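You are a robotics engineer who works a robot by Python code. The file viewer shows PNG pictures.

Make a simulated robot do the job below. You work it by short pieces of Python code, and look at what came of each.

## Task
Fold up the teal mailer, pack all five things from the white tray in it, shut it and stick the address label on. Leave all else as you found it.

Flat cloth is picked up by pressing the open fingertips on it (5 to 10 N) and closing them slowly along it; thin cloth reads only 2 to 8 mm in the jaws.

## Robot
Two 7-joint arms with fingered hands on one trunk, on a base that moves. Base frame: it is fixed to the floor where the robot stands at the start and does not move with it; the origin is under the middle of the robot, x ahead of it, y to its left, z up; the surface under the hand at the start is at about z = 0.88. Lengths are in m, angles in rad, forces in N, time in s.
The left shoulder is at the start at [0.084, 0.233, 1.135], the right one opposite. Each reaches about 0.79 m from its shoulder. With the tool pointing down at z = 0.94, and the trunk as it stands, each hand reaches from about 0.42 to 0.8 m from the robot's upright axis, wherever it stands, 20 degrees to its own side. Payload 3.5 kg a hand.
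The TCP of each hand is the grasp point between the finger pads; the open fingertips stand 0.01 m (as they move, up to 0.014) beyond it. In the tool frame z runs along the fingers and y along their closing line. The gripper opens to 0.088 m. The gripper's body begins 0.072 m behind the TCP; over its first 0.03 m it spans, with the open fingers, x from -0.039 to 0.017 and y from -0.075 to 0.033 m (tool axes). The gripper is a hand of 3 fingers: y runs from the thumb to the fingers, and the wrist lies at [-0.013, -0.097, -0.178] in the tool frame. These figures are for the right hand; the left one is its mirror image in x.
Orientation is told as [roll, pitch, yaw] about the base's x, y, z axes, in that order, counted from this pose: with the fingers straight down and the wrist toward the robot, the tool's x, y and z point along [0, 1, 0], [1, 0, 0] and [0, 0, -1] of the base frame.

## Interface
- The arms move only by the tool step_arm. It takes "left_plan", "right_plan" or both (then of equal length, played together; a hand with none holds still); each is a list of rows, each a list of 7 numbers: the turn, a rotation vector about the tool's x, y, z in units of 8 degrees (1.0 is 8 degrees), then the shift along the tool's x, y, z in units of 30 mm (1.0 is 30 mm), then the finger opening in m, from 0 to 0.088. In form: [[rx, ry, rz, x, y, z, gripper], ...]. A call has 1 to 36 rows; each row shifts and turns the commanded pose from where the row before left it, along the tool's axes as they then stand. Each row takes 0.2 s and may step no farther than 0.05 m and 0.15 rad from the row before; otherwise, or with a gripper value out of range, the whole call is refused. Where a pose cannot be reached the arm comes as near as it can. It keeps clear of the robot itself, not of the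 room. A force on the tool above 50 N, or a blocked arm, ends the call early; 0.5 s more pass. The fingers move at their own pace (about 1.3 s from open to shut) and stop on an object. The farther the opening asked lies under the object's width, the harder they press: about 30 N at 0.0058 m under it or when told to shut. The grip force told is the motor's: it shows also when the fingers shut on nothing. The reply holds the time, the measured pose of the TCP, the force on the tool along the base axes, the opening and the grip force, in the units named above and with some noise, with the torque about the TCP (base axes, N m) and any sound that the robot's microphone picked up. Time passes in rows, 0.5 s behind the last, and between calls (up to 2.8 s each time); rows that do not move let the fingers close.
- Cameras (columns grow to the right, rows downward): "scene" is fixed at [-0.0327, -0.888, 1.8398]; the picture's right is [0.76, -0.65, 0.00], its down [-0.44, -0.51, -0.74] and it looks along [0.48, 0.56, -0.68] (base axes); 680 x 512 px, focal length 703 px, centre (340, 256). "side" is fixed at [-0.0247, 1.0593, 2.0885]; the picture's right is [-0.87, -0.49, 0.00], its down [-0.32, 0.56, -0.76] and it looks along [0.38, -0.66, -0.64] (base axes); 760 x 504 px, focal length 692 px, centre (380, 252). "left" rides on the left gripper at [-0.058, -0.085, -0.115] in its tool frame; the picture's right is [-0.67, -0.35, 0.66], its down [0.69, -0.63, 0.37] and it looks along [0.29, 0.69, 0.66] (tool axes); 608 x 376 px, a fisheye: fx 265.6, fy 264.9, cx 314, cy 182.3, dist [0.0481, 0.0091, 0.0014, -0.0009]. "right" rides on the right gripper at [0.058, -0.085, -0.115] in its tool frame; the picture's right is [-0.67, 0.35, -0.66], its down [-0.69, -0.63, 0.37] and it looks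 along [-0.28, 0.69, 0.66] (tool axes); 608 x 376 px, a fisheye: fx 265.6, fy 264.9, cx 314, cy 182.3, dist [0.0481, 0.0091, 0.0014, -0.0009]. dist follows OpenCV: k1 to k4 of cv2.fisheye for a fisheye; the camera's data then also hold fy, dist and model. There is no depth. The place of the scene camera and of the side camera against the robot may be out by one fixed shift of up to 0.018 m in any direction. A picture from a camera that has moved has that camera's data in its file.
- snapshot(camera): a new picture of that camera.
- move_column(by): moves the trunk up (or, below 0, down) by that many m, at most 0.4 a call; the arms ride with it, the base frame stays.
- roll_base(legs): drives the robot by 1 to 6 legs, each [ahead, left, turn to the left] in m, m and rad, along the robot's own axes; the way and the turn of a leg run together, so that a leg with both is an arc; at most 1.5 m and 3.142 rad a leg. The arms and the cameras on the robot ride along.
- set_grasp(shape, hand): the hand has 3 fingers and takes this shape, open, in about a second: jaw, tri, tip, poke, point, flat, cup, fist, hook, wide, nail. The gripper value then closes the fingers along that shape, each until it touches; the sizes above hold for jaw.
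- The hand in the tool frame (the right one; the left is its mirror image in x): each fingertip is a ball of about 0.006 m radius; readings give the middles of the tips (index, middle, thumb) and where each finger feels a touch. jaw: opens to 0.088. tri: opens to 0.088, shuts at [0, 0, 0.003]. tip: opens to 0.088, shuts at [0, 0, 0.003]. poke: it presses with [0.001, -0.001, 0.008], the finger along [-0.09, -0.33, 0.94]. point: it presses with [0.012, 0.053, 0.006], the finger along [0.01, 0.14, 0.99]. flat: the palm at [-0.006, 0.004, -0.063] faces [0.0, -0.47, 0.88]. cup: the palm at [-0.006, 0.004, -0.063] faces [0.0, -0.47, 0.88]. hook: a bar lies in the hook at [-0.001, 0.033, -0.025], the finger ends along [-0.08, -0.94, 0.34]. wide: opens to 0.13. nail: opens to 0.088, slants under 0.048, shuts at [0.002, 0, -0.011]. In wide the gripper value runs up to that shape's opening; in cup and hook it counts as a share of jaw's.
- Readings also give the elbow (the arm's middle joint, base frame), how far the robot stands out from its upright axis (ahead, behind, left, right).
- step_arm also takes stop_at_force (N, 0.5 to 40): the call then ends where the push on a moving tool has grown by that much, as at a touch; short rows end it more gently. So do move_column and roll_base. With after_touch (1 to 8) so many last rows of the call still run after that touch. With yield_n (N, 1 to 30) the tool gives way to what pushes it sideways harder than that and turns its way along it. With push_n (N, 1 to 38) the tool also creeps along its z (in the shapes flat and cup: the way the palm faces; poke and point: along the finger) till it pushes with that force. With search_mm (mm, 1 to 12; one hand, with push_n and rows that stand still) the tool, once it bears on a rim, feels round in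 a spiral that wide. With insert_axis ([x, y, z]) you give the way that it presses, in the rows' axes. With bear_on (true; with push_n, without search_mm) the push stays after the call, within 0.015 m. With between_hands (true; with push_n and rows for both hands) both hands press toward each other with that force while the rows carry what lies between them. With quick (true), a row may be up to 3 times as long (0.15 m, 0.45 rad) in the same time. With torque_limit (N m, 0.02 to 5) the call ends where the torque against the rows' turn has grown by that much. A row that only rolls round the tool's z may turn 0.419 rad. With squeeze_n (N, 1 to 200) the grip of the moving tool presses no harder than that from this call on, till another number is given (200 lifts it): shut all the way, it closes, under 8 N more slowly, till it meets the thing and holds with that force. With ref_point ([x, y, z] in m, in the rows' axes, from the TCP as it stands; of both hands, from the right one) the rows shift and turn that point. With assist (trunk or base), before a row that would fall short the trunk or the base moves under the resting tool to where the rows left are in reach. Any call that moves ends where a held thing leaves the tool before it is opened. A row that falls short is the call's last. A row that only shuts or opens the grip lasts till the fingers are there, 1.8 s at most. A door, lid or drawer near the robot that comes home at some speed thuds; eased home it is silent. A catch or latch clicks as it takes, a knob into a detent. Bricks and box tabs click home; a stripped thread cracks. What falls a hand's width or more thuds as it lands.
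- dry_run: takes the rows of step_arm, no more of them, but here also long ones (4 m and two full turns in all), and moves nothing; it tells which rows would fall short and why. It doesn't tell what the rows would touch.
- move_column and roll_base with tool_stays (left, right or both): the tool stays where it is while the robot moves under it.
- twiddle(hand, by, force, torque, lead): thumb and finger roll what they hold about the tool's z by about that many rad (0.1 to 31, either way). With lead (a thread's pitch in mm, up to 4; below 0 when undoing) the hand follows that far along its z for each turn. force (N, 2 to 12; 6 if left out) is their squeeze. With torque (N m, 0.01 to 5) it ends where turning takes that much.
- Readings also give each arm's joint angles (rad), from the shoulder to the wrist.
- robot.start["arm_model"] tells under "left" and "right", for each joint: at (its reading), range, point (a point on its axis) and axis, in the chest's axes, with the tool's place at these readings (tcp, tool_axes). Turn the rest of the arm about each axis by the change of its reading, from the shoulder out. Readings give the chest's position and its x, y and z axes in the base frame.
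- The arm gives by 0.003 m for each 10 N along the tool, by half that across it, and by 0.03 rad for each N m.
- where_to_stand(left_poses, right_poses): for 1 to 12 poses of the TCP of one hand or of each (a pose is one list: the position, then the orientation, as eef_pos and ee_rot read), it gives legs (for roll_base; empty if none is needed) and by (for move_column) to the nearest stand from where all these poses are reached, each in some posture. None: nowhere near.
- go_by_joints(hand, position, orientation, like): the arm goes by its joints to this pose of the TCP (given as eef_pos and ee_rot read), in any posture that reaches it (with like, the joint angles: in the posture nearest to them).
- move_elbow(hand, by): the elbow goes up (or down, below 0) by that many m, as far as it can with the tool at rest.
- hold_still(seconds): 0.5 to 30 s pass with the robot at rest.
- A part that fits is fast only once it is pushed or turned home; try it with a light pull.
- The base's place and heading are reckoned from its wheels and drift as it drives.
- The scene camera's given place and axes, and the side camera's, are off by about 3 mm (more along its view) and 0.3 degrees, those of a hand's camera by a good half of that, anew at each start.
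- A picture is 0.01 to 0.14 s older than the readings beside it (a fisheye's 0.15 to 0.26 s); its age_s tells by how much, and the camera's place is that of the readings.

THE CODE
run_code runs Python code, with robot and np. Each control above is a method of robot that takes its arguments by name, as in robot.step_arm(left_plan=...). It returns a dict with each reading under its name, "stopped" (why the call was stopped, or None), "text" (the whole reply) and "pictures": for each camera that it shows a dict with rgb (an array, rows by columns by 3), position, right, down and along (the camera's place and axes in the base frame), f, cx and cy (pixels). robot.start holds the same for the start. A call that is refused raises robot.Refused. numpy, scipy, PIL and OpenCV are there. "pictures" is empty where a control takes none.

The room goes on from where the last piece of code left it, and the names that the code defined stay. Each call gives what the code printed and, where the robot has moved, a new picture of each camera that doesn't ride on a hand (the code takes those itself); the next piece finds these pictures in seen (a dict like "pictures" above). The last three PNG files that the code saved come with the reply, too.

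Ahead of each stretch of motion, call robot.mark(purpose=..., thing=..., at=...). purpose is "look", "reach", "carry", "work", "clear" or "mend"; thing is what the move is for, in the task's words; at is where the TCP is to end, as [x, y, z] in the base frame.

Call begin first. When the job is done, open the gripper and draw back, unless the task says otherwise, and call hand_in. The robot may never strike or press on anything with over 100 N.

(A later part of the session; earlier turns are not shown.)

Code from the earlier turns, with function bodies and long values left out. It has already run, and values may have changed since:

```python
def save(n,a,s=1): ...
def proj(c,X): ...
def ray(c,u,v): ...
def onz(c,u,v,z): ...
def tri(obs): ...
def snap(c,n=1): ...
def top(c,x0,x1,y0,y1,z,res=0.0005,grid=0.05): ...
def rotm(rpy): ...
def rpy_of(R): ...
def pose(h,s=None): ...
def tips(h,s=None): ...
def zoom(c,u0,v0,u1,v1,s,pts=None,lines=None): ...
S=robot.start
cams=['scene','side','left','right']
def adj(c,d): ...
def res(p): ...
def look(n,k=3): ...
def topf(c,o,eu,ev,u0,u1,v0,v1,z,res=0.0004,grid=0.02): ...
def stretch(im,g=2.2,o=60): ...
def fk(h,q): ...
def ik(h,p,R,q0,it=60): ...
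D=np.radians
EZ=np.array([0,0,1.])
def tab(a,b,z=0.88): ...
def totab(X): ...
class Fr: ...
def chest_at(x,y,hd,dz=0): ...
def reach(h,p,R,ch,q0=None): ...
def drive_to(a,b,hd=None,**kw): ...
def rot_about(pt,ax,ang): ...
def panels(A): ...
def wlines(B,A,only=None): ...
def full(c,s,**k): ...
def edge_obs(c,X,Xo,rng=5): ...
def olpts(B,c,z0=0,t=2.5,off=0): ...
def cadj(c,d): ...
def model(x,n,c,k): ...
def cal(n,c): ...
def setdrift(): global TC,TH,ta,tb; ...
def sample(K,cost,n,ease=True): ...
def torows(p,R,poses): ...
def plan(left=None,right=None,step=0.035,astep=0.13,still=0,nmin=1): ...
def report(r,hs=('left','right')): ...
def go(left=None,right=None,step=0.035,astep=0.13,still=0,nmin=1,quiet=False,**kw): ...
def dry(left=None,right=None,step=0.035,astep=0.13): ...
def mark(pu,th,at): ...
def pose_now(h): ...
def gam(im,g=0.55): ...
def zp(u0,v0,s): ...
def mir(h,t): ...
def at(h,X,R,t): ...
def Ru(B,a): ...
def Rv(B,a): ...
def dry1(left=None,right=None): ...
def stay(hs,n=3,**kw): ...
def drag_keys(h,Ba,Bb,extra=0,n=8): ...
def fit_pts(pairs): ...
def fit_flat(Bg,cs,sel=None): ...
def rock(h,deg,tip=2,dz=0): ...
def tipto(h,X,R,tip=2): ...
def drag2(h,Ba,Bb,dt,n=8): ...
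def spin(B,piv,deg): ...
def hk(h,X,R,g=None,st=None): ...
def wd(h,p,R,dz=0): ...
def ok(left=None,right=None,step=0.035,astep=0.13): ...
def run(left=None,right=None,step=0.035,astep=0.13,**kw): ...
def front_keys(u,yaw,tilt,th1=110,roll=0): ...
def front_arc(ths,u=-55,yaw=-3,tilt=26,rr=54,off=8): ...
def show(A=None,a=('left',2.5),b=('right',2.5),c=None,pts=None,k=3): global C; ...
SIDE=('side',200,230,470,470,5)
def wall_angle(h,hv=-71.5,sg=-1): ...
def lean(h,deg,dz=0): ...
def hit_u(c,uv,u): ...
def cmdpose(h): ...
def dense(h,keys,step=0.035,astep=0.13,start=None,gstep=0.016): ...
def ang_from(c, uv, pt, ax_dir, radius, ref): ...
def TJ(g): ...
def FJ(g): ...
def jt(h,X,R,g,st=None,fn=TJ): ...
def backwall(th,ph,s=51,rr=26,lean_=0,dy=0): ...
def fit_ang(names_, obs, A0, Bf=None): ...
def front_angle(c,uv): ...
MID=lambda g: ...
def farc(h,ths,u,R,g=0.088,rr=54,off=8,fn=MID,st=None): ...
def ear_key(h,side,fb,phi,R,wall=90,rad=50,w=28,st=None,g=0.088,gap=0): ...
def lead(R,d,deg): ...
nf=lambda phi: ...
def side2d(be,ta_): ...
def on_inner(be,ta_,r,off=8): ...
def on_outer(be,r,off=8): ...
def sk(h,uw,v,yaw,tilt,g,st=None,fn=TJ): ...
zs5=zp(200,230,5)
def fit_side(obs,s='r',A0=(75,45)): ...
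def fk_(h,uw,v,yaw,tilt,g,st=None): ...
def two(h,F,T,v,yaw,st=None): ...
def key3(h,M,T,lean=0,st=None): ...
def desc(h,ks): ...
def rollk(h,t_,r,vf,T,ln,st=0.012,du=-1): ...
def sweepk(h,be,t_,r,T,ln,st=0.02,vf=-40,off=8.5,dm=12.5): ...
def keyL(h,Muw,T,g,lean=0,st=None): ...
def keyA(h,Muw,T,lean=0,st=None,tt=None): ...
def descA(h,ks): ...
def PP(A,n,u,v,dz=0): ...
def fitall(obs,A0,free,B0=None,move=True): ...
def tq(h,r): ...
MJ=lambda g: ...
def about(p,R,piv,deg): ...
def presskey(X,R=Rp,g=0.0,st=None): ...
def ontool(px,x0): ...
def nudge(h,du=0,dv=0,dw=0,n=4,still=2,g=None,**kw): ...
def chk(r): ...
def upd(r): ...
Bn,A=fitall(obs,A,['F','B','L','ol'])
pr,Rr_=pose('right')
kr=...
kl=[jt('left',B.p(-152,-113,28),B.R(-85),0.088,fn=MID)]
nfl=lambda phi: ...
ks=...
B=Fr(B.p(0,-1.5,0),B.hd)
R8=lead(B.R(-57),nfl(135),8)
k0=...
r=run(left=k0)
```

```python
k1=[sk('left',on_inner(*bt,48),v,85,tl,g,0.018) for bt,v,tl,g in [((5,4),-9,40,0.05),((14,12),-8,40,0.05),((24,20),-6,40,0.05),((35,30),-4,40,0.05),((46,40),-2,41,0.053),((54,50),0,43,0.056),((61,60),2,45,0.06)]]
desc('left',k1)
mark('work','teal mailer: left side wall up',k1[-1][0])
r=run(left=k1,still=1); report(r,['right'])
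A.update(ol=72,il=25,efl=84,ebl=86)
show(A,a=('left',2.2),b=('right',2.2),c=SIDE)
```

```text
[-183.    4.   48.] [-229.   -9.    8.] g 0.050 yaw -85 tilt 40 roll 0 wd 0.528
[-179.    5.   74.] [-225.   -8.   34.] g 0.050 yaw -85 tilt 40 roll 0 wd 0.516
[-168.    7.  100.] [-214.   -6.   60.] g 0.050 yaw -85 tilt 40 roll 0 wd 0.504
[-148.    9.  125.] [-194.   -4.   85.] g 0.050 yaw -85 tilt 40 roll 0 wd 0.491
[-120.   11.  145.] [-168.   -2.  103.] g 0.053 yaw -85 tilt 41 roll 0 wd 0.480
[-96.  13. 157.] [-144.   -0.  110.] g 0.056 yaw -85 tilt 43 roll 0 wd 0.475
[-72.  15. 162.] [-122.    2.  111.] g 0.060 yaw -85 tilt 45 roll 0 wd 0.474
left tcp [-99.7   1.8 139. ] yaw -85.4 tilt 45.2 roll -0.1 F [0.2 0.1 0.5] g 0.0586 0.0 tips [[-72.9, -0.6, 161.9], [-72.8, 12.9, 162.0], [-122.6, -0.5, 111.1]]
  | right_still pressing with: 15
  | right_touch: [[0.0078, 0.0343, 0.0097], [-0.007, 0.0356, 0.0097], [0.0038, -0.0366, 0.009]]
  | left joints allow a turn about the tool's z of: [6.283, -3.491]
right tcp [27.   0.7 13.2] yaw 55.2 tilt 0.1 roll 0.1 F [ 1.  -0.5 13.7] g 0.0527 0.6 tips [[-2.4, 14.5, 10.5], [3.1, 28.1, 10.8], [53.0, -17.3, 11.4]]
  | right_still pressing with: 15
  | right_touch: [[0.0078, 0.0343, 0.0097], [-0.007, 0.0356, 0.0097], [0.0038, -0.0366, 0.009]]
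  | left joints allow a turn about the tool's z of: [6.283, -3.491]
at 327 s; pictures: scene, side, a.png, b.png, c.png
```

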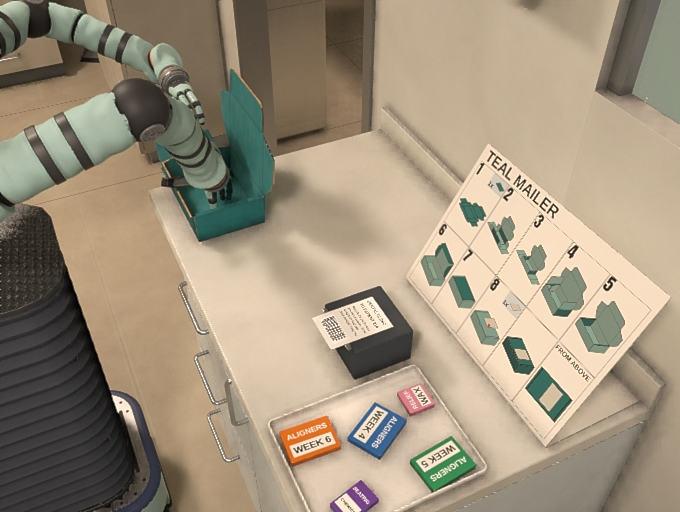

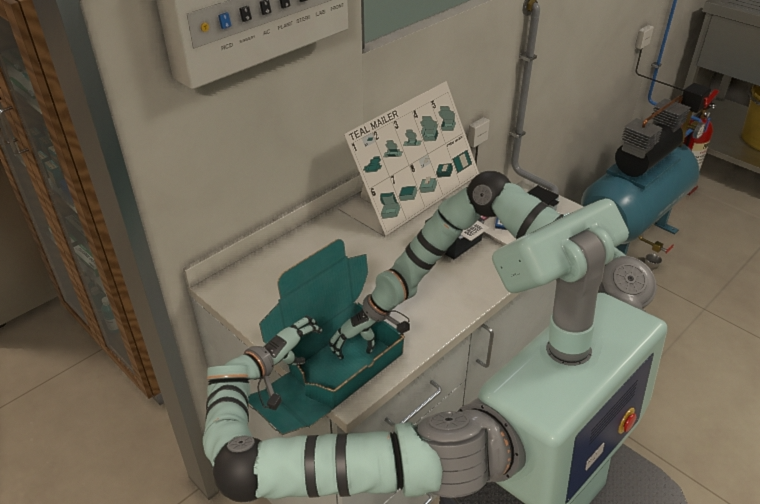

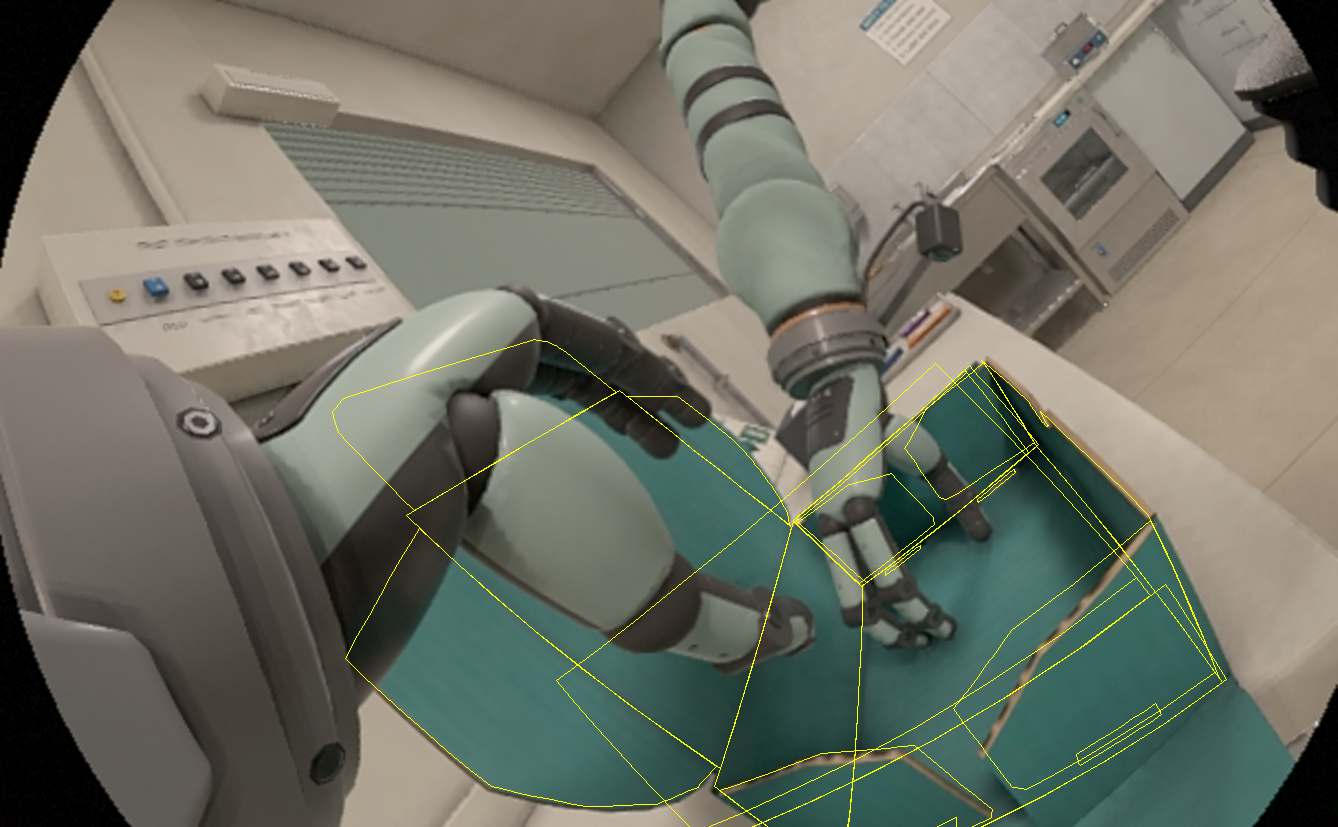

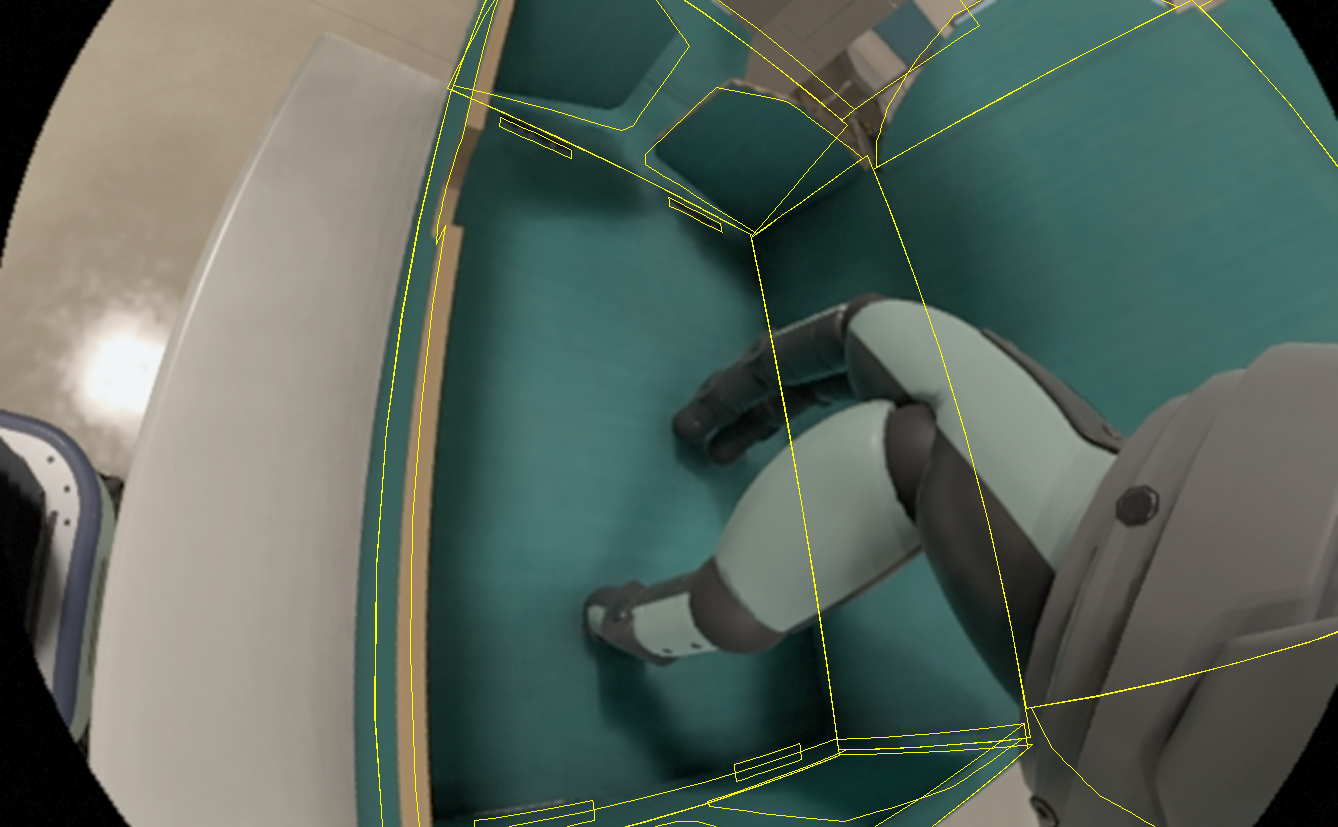

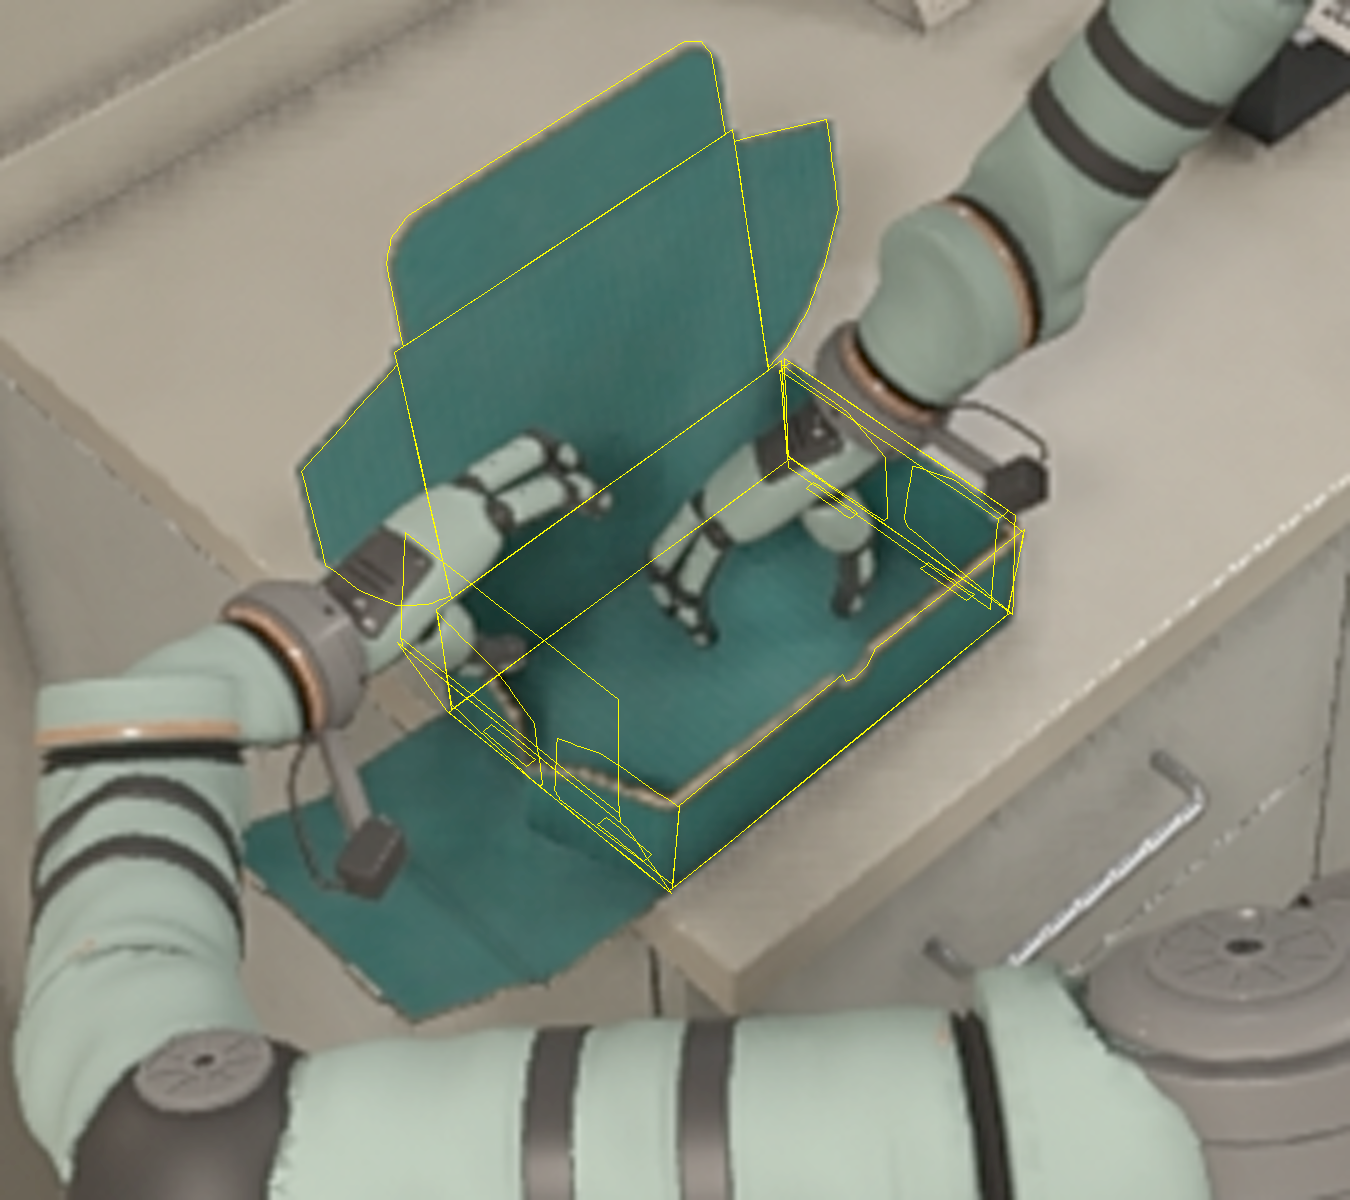

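```python
C={n:look(n,6) for n in cams}
obs=[(C['side'],zs5(412,1020),('il',-243.5,-65.5,0)),(C['side'],zs5(548,982),('ol',-174,-73,0)),(C['side'],zs5(357,768),('ol',-174,73,0))]
A.update(ol=12,il=25)
_,A=fitall(obs,A,['ol','il'],move=False)
for r_ in (0,47,62.5,65.5): print(r_,on_inner(A['ol'],A['il'],r_,0).round(1))
save('a.png',gam(zoom(C['side'],230,350,350,450,10,lines=wlines(B,A)),0.7))
save('b.png',gam(zoom(C['scene'],100,60,280,250,6,lines=wlines(B,A)),0.7))
```

```text
shift [0. 0. 0.] {'ol': np.float64(9.4), 'il': np.float64(12.1)} res [[1.0, 0.2], [1.4, -2.2], [-5.5, 2.0]]
0 [179.9  14.2]
47 [223.6  31.4]
62.5 [238.   37.1]
65.5 [240.8  38.2]
at 327 s; pictures: a.png, b.png
```

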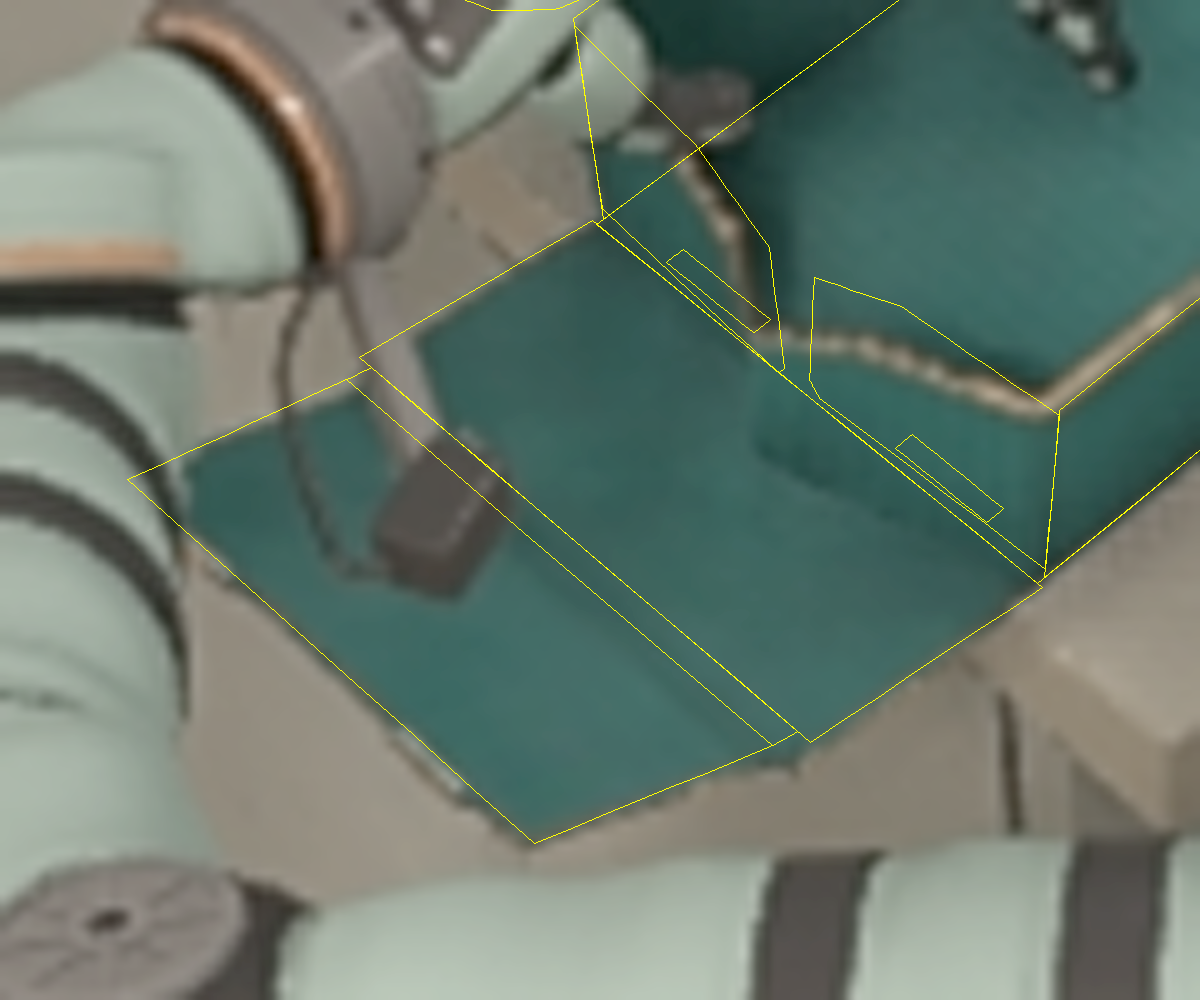

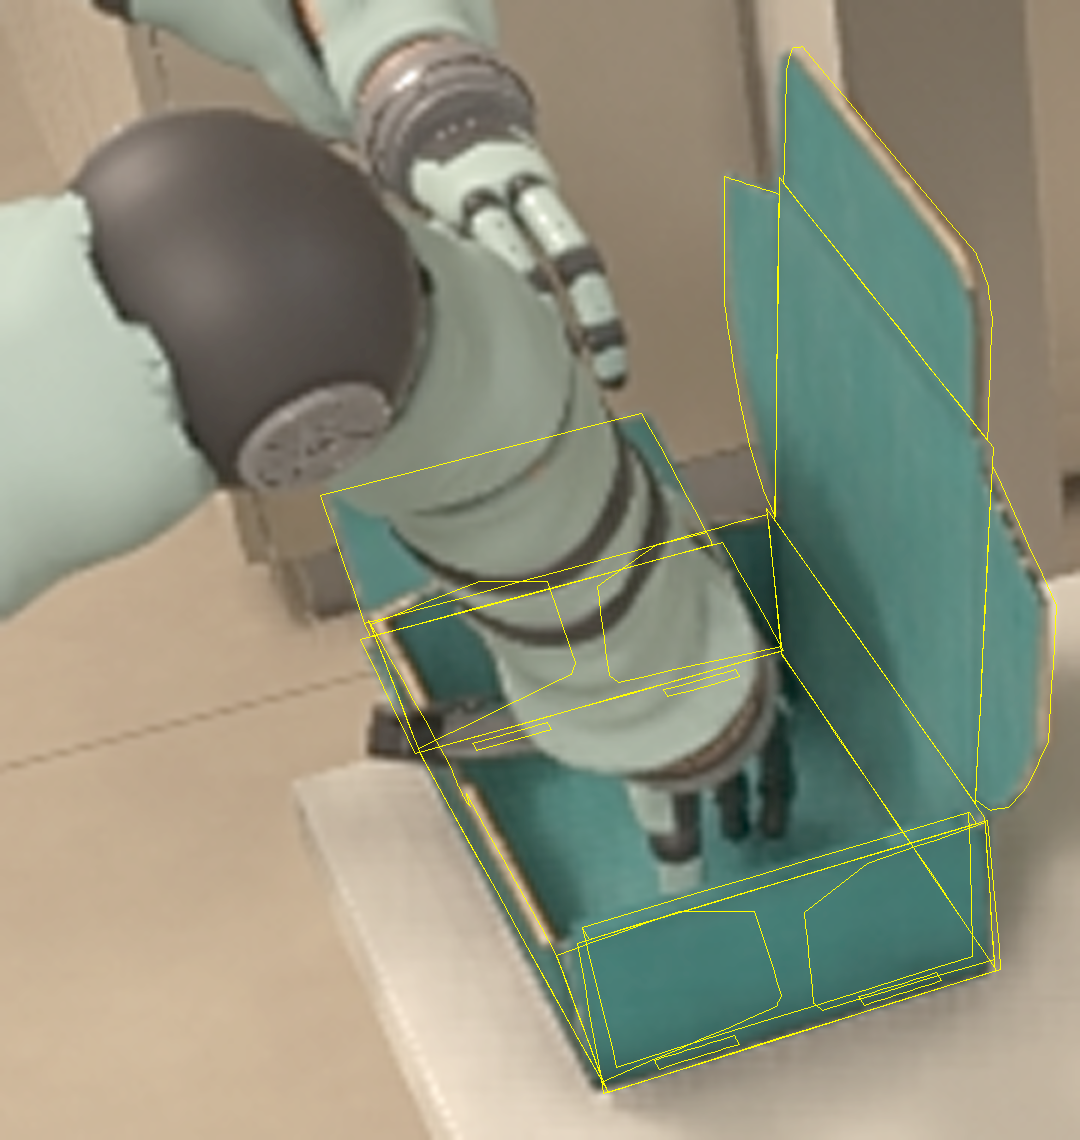

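```python
r=upd(robot.hold_still(seconds=0.5)) if False else S
A.update(ol=3,il=24,efl=68,ebl=78)
pr,Rr_=pose('right')
kr=[(pr+0.012*EZ,Rr_,0.06,0.015),(B.p(10,-2,60),B.R(66),0.06),(B.p(-45,-4,80),B.R(82),0.06),(B.p(-108,-4.5,76),B.R(90),0.06),(B.p(-112,-4.5,50),B.R(90),0.06,0.025),(B.p(-112,-4.5,27),B.R(90),0.06,0.02)]
kl=[fk_('left',(170,146),0,84,50,0.065),fk_('left',(250,102),-4,83,55,0.072),fk_('left',(270,52),-6,82,58,0.078),fk_('left',(262,20),-6,82,60,0.08,0.03)]
desc('right',kr); desc('left',kl)
mark('mend','teal mailer: hold both left ears in',kr[-1][0])
r=run(left=kl,right=kr)
show(A,a=('left',2.2),b=('right',2.2),c=SIDE)
```

```text
[ 3. 29. 22.] [ 57. -20.  22.] g 0.060 yaw 55 tilt 0 roll 0 wd 0.457
[-19.  21.  57.] [ 43. -17.  57.] g 0.060 yaw 66 tilt -0 roll 0 wd 0.466
[-79.  10.  77.] [-9. -9. 77.] g 0.060 yaw 82 tilt -0 roll 0 wd 0.505
[-144.    5.   73.] [-72.  -5.  73.] g 0.060 yaw 90 tilt -0 roll 0 wd 0.547
[-148.    5.   47.] [-76.  -4.  47.] g 0.060 yaw 90 tilt -0 roll 0 wd 0.553
[-148.    5.   24.] [-76.  -4.  24.] g 0.060 yaw 90 tilt -0 roll 0 wd 0.558
[-171.    7.  146.] [-219.   -7.   87.] g 0.065 yaw -84 tilt 50 roll 0 wd 0.504
[-251.    3.  102.] [-298.  -12.   33.] g 0.072 yaw -83 tilt 55 roll 0 wd 0.560
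[-271.    1.   52.] [-317.  -15.  -24.] g 0.078 yaw -82 tilt 58 roll 0 wd 0.597
[-263.    1.   20.] [-307.  -14.  -60.] g 0.080 yaw -82 tilt 60 roll -0 wd 0.614
DRY: left hand would fall short: row 9, 10 (row 9: the arm is stretched; short by 0.016 m and 0.017 rad; the last pose is in reach with the trunk moved by -0.1 m; with assist the robot looks for a place from which the rows are in reach)
left fingertips at the last pose, as now bent (base frame): [[0.615, 0.458, 0.89], [0.629, 0.456, 0.891], [0.624, 0.493, 0.828]]
right fingertips at the last pose, as now bent (base frame): [[0.587, 0.339, 0.901], [0.601, 0.339, 0.9], [0.575, 0.276, 0.902]]
Traceback (most recent call last):
  File "code187", line 8, in <module>
    r=run(left=kl,right=kr)
  File "code33", line 17, in run
    if not ok(left,right,step,astep): raise RuntimeError('not in reach')
                                      ^^^^^^^^^^^^^^^^^^^^^^^^^^^^^^^^^^
RuntimeError: not in reach
at 327 s; pictures: scene, side
```

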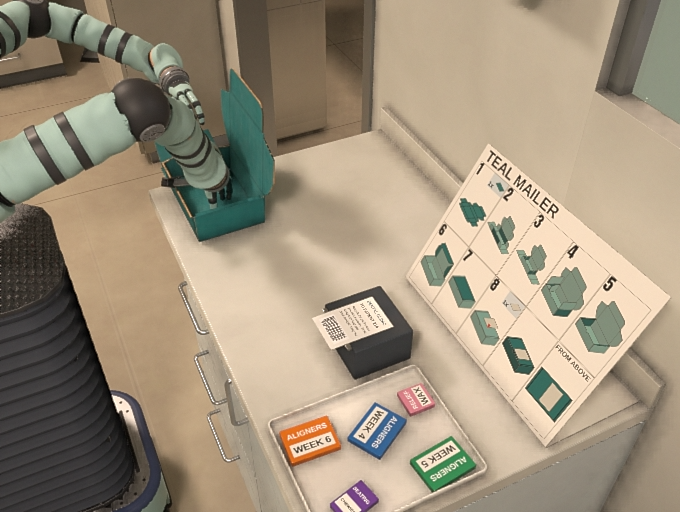

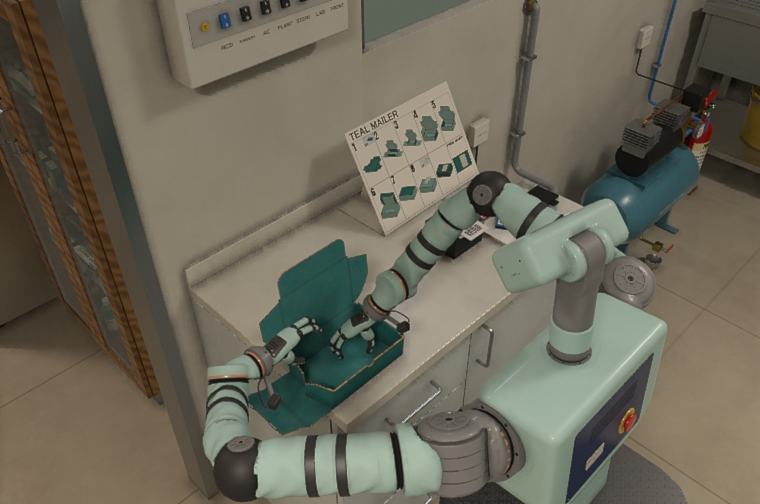

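```python
kl=[fk_('left',(170,146),2,80,49,0.065),fk_('left',(248,102),2,72,53,0.072),fk_('left',(266,54),2,64,56,0.076),fk_('left',(259,21),3,62,57,0.078,0.03)]
desc('left',kl)
mark('mend','teal mailer: hold both left ears in',kr[-1][0])
r=run(left=kl,right=kr)
show(A,a=('left',2.2),b=('right',2.2),c=SIDE)
```

```text
[-171.    9.  146.] [-219.   -9.   88.] g 0.065 yaw -80 tilt 49 roll 0 wd 0.491
[-250.    9.  102.] [-295.  -16.   35.] g 0.072 yaw -72 tilt 53 roll 0 wd 0.525
[-269.    8.   54.] [-309.  -21.  -19.] g 0.076 yaw -64 tilt 56 roll 0 wd 0.538
[-262.    9.   21.] [-301.  -22.  -54.] g 0.078 yaw -62 tilt 57 roll 0 wd 0.551
STOPPED: stopped in row 3 (right hand): the held thing left the tool; the commanded pose is now the measured one
left tcp [-123.4    3.7  134.2] yaw -83.6 tilt 46.3 roll -0.5 F [-0.2 -0.3 -0.1] g 0.0639 0.0 tips [[-95.0, 1.2, 159.9], [-95.9, 15.6, 159.1], [-147.8, 0.8, 103.7]]
right tcp [28.  -0.4 18. ] yaw 56.3 tilt -0.1 roll 0.2 F [-0.1  0.1  0.9] g 0.0597 0.1 tips [[-4.8, 16.0, 14.6], [2.5, 27.1, 14.4], [59.2, -21.5, 15.9]]
  | left joints allow a turn about the tool's z of: [6.283, -3.665]
  | right joints allow a turn about the tool's z of: [0.698, -1.571]
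  | stopped in row 3 (right hand): the held thing left the tool; the commanded pose is now the measured one
at 328 s; pictures: scene, side, a.png, b.png, c.png
```

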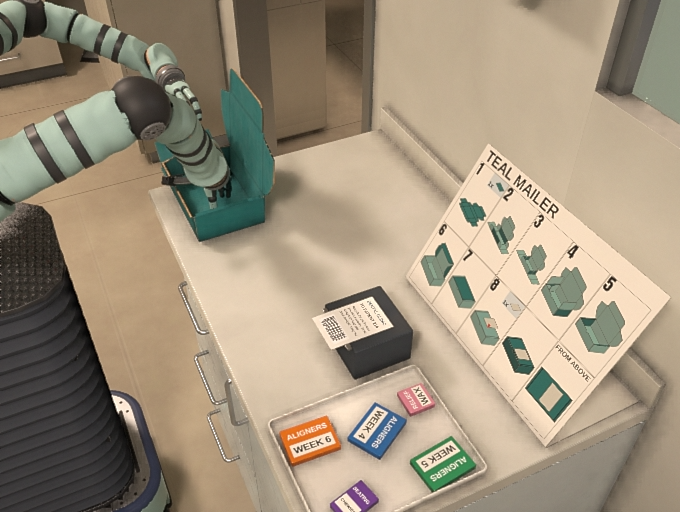

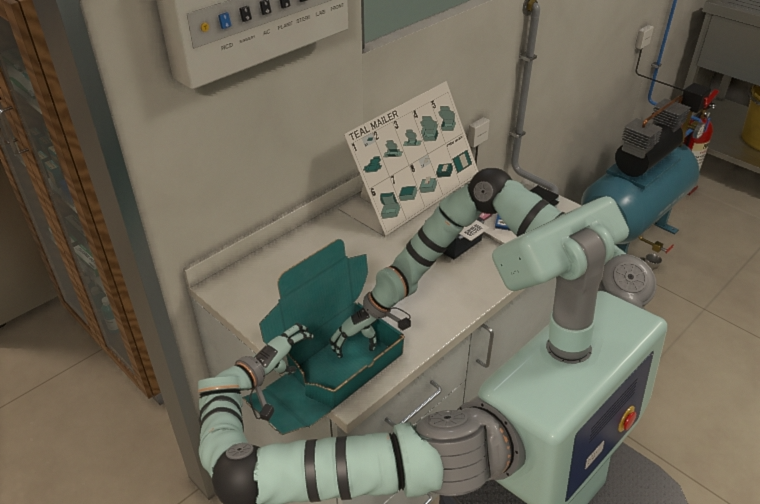

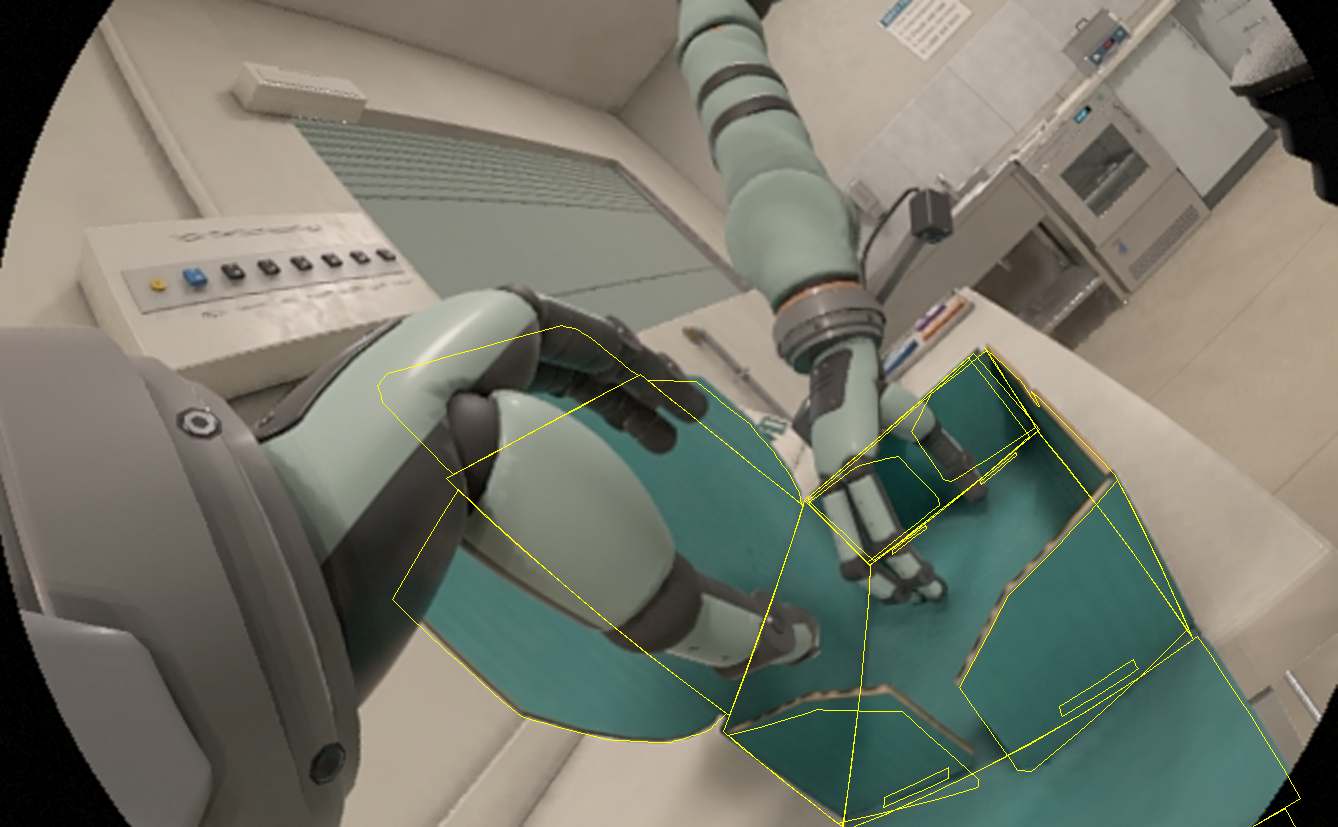

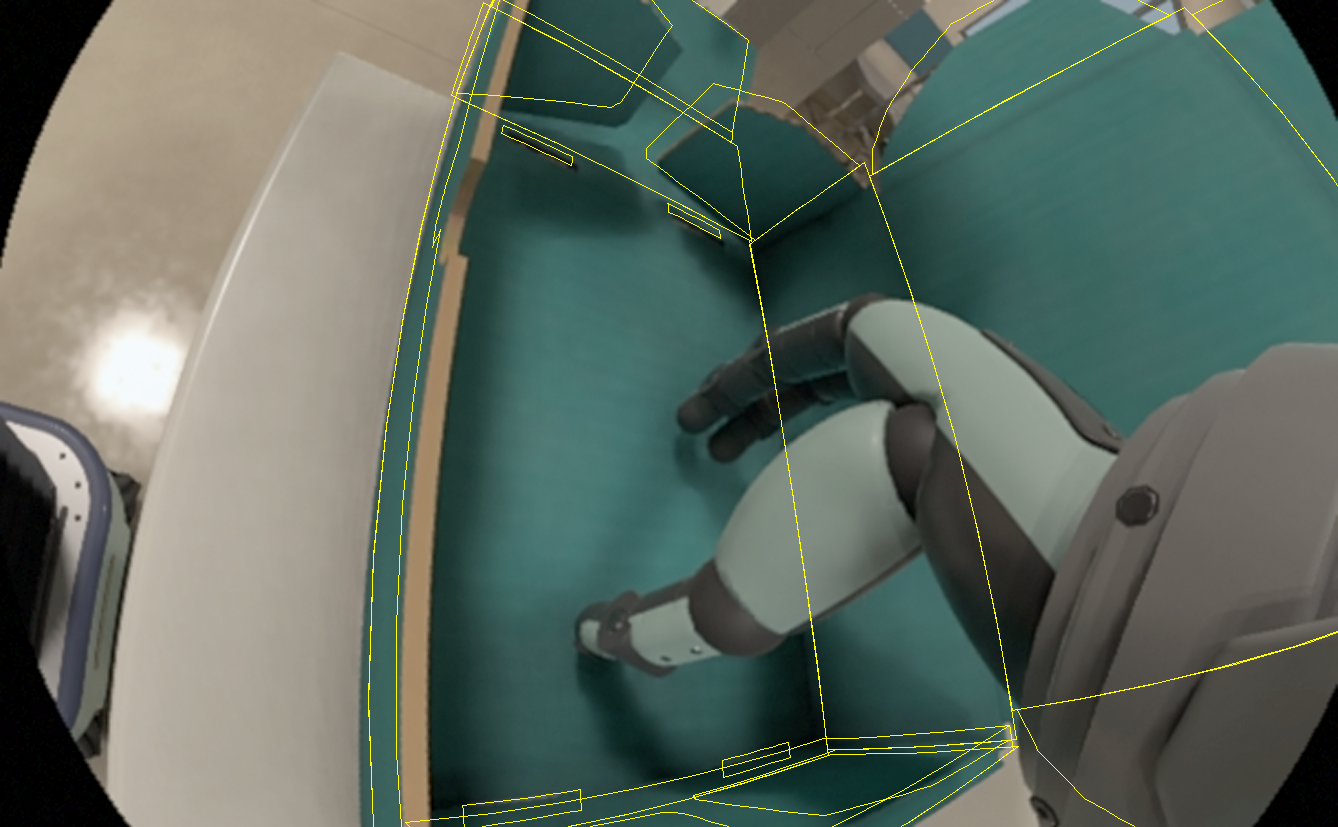

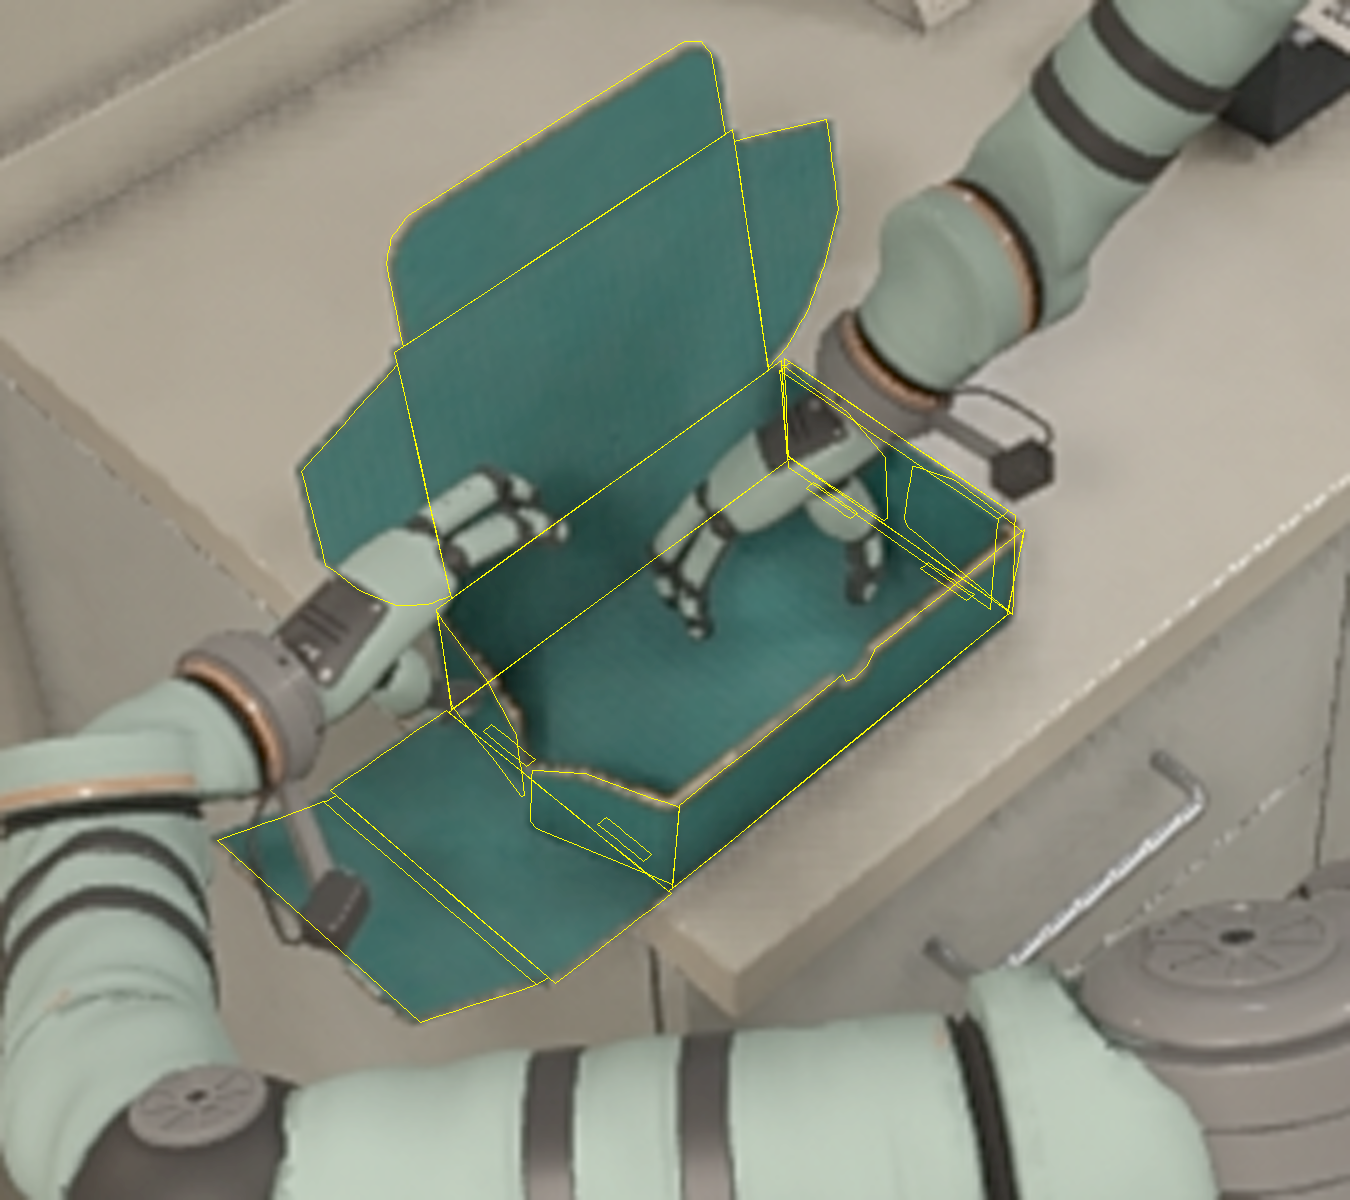

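```python
mark('mend','teal mailer: hold both left ears in',kr[-1][0])
r=run(left=kl,right=kr[1:])
show(A,a=('left',2.2),b=('right',2.2),c=SIDE)
```

```text
left tcp [-281.5  -14.7  -17.7] yaw -62.4 tilt 57.0 roll 0.6 F [ 0.8 -0.3 -0.1] g 0.0773 0.1 tips [[-255.6, -5.8, 18.6], [-261.1, 5.1, 18.6], [-302.0, -25.4, -57.9]]
right tcp [-113.    -3.4   28.1] yaw 89.7 tilt 0.3 roll -0.1 F [0.4 0.  0.4] g 0.0597 0.0 tips [[-149.4, -7.7, 24.9], [-149.4, 5.5, 24.8], [-75.4, -3.7, 25.8]]
  | left joints allow a turn about the tool's z of: [4.014, -2.094]
  | right joints allow a turn about the tool's z of: [0.524, -0.349]
at 330 s; pictures: scene, side, a.png, b.png, c.png
```

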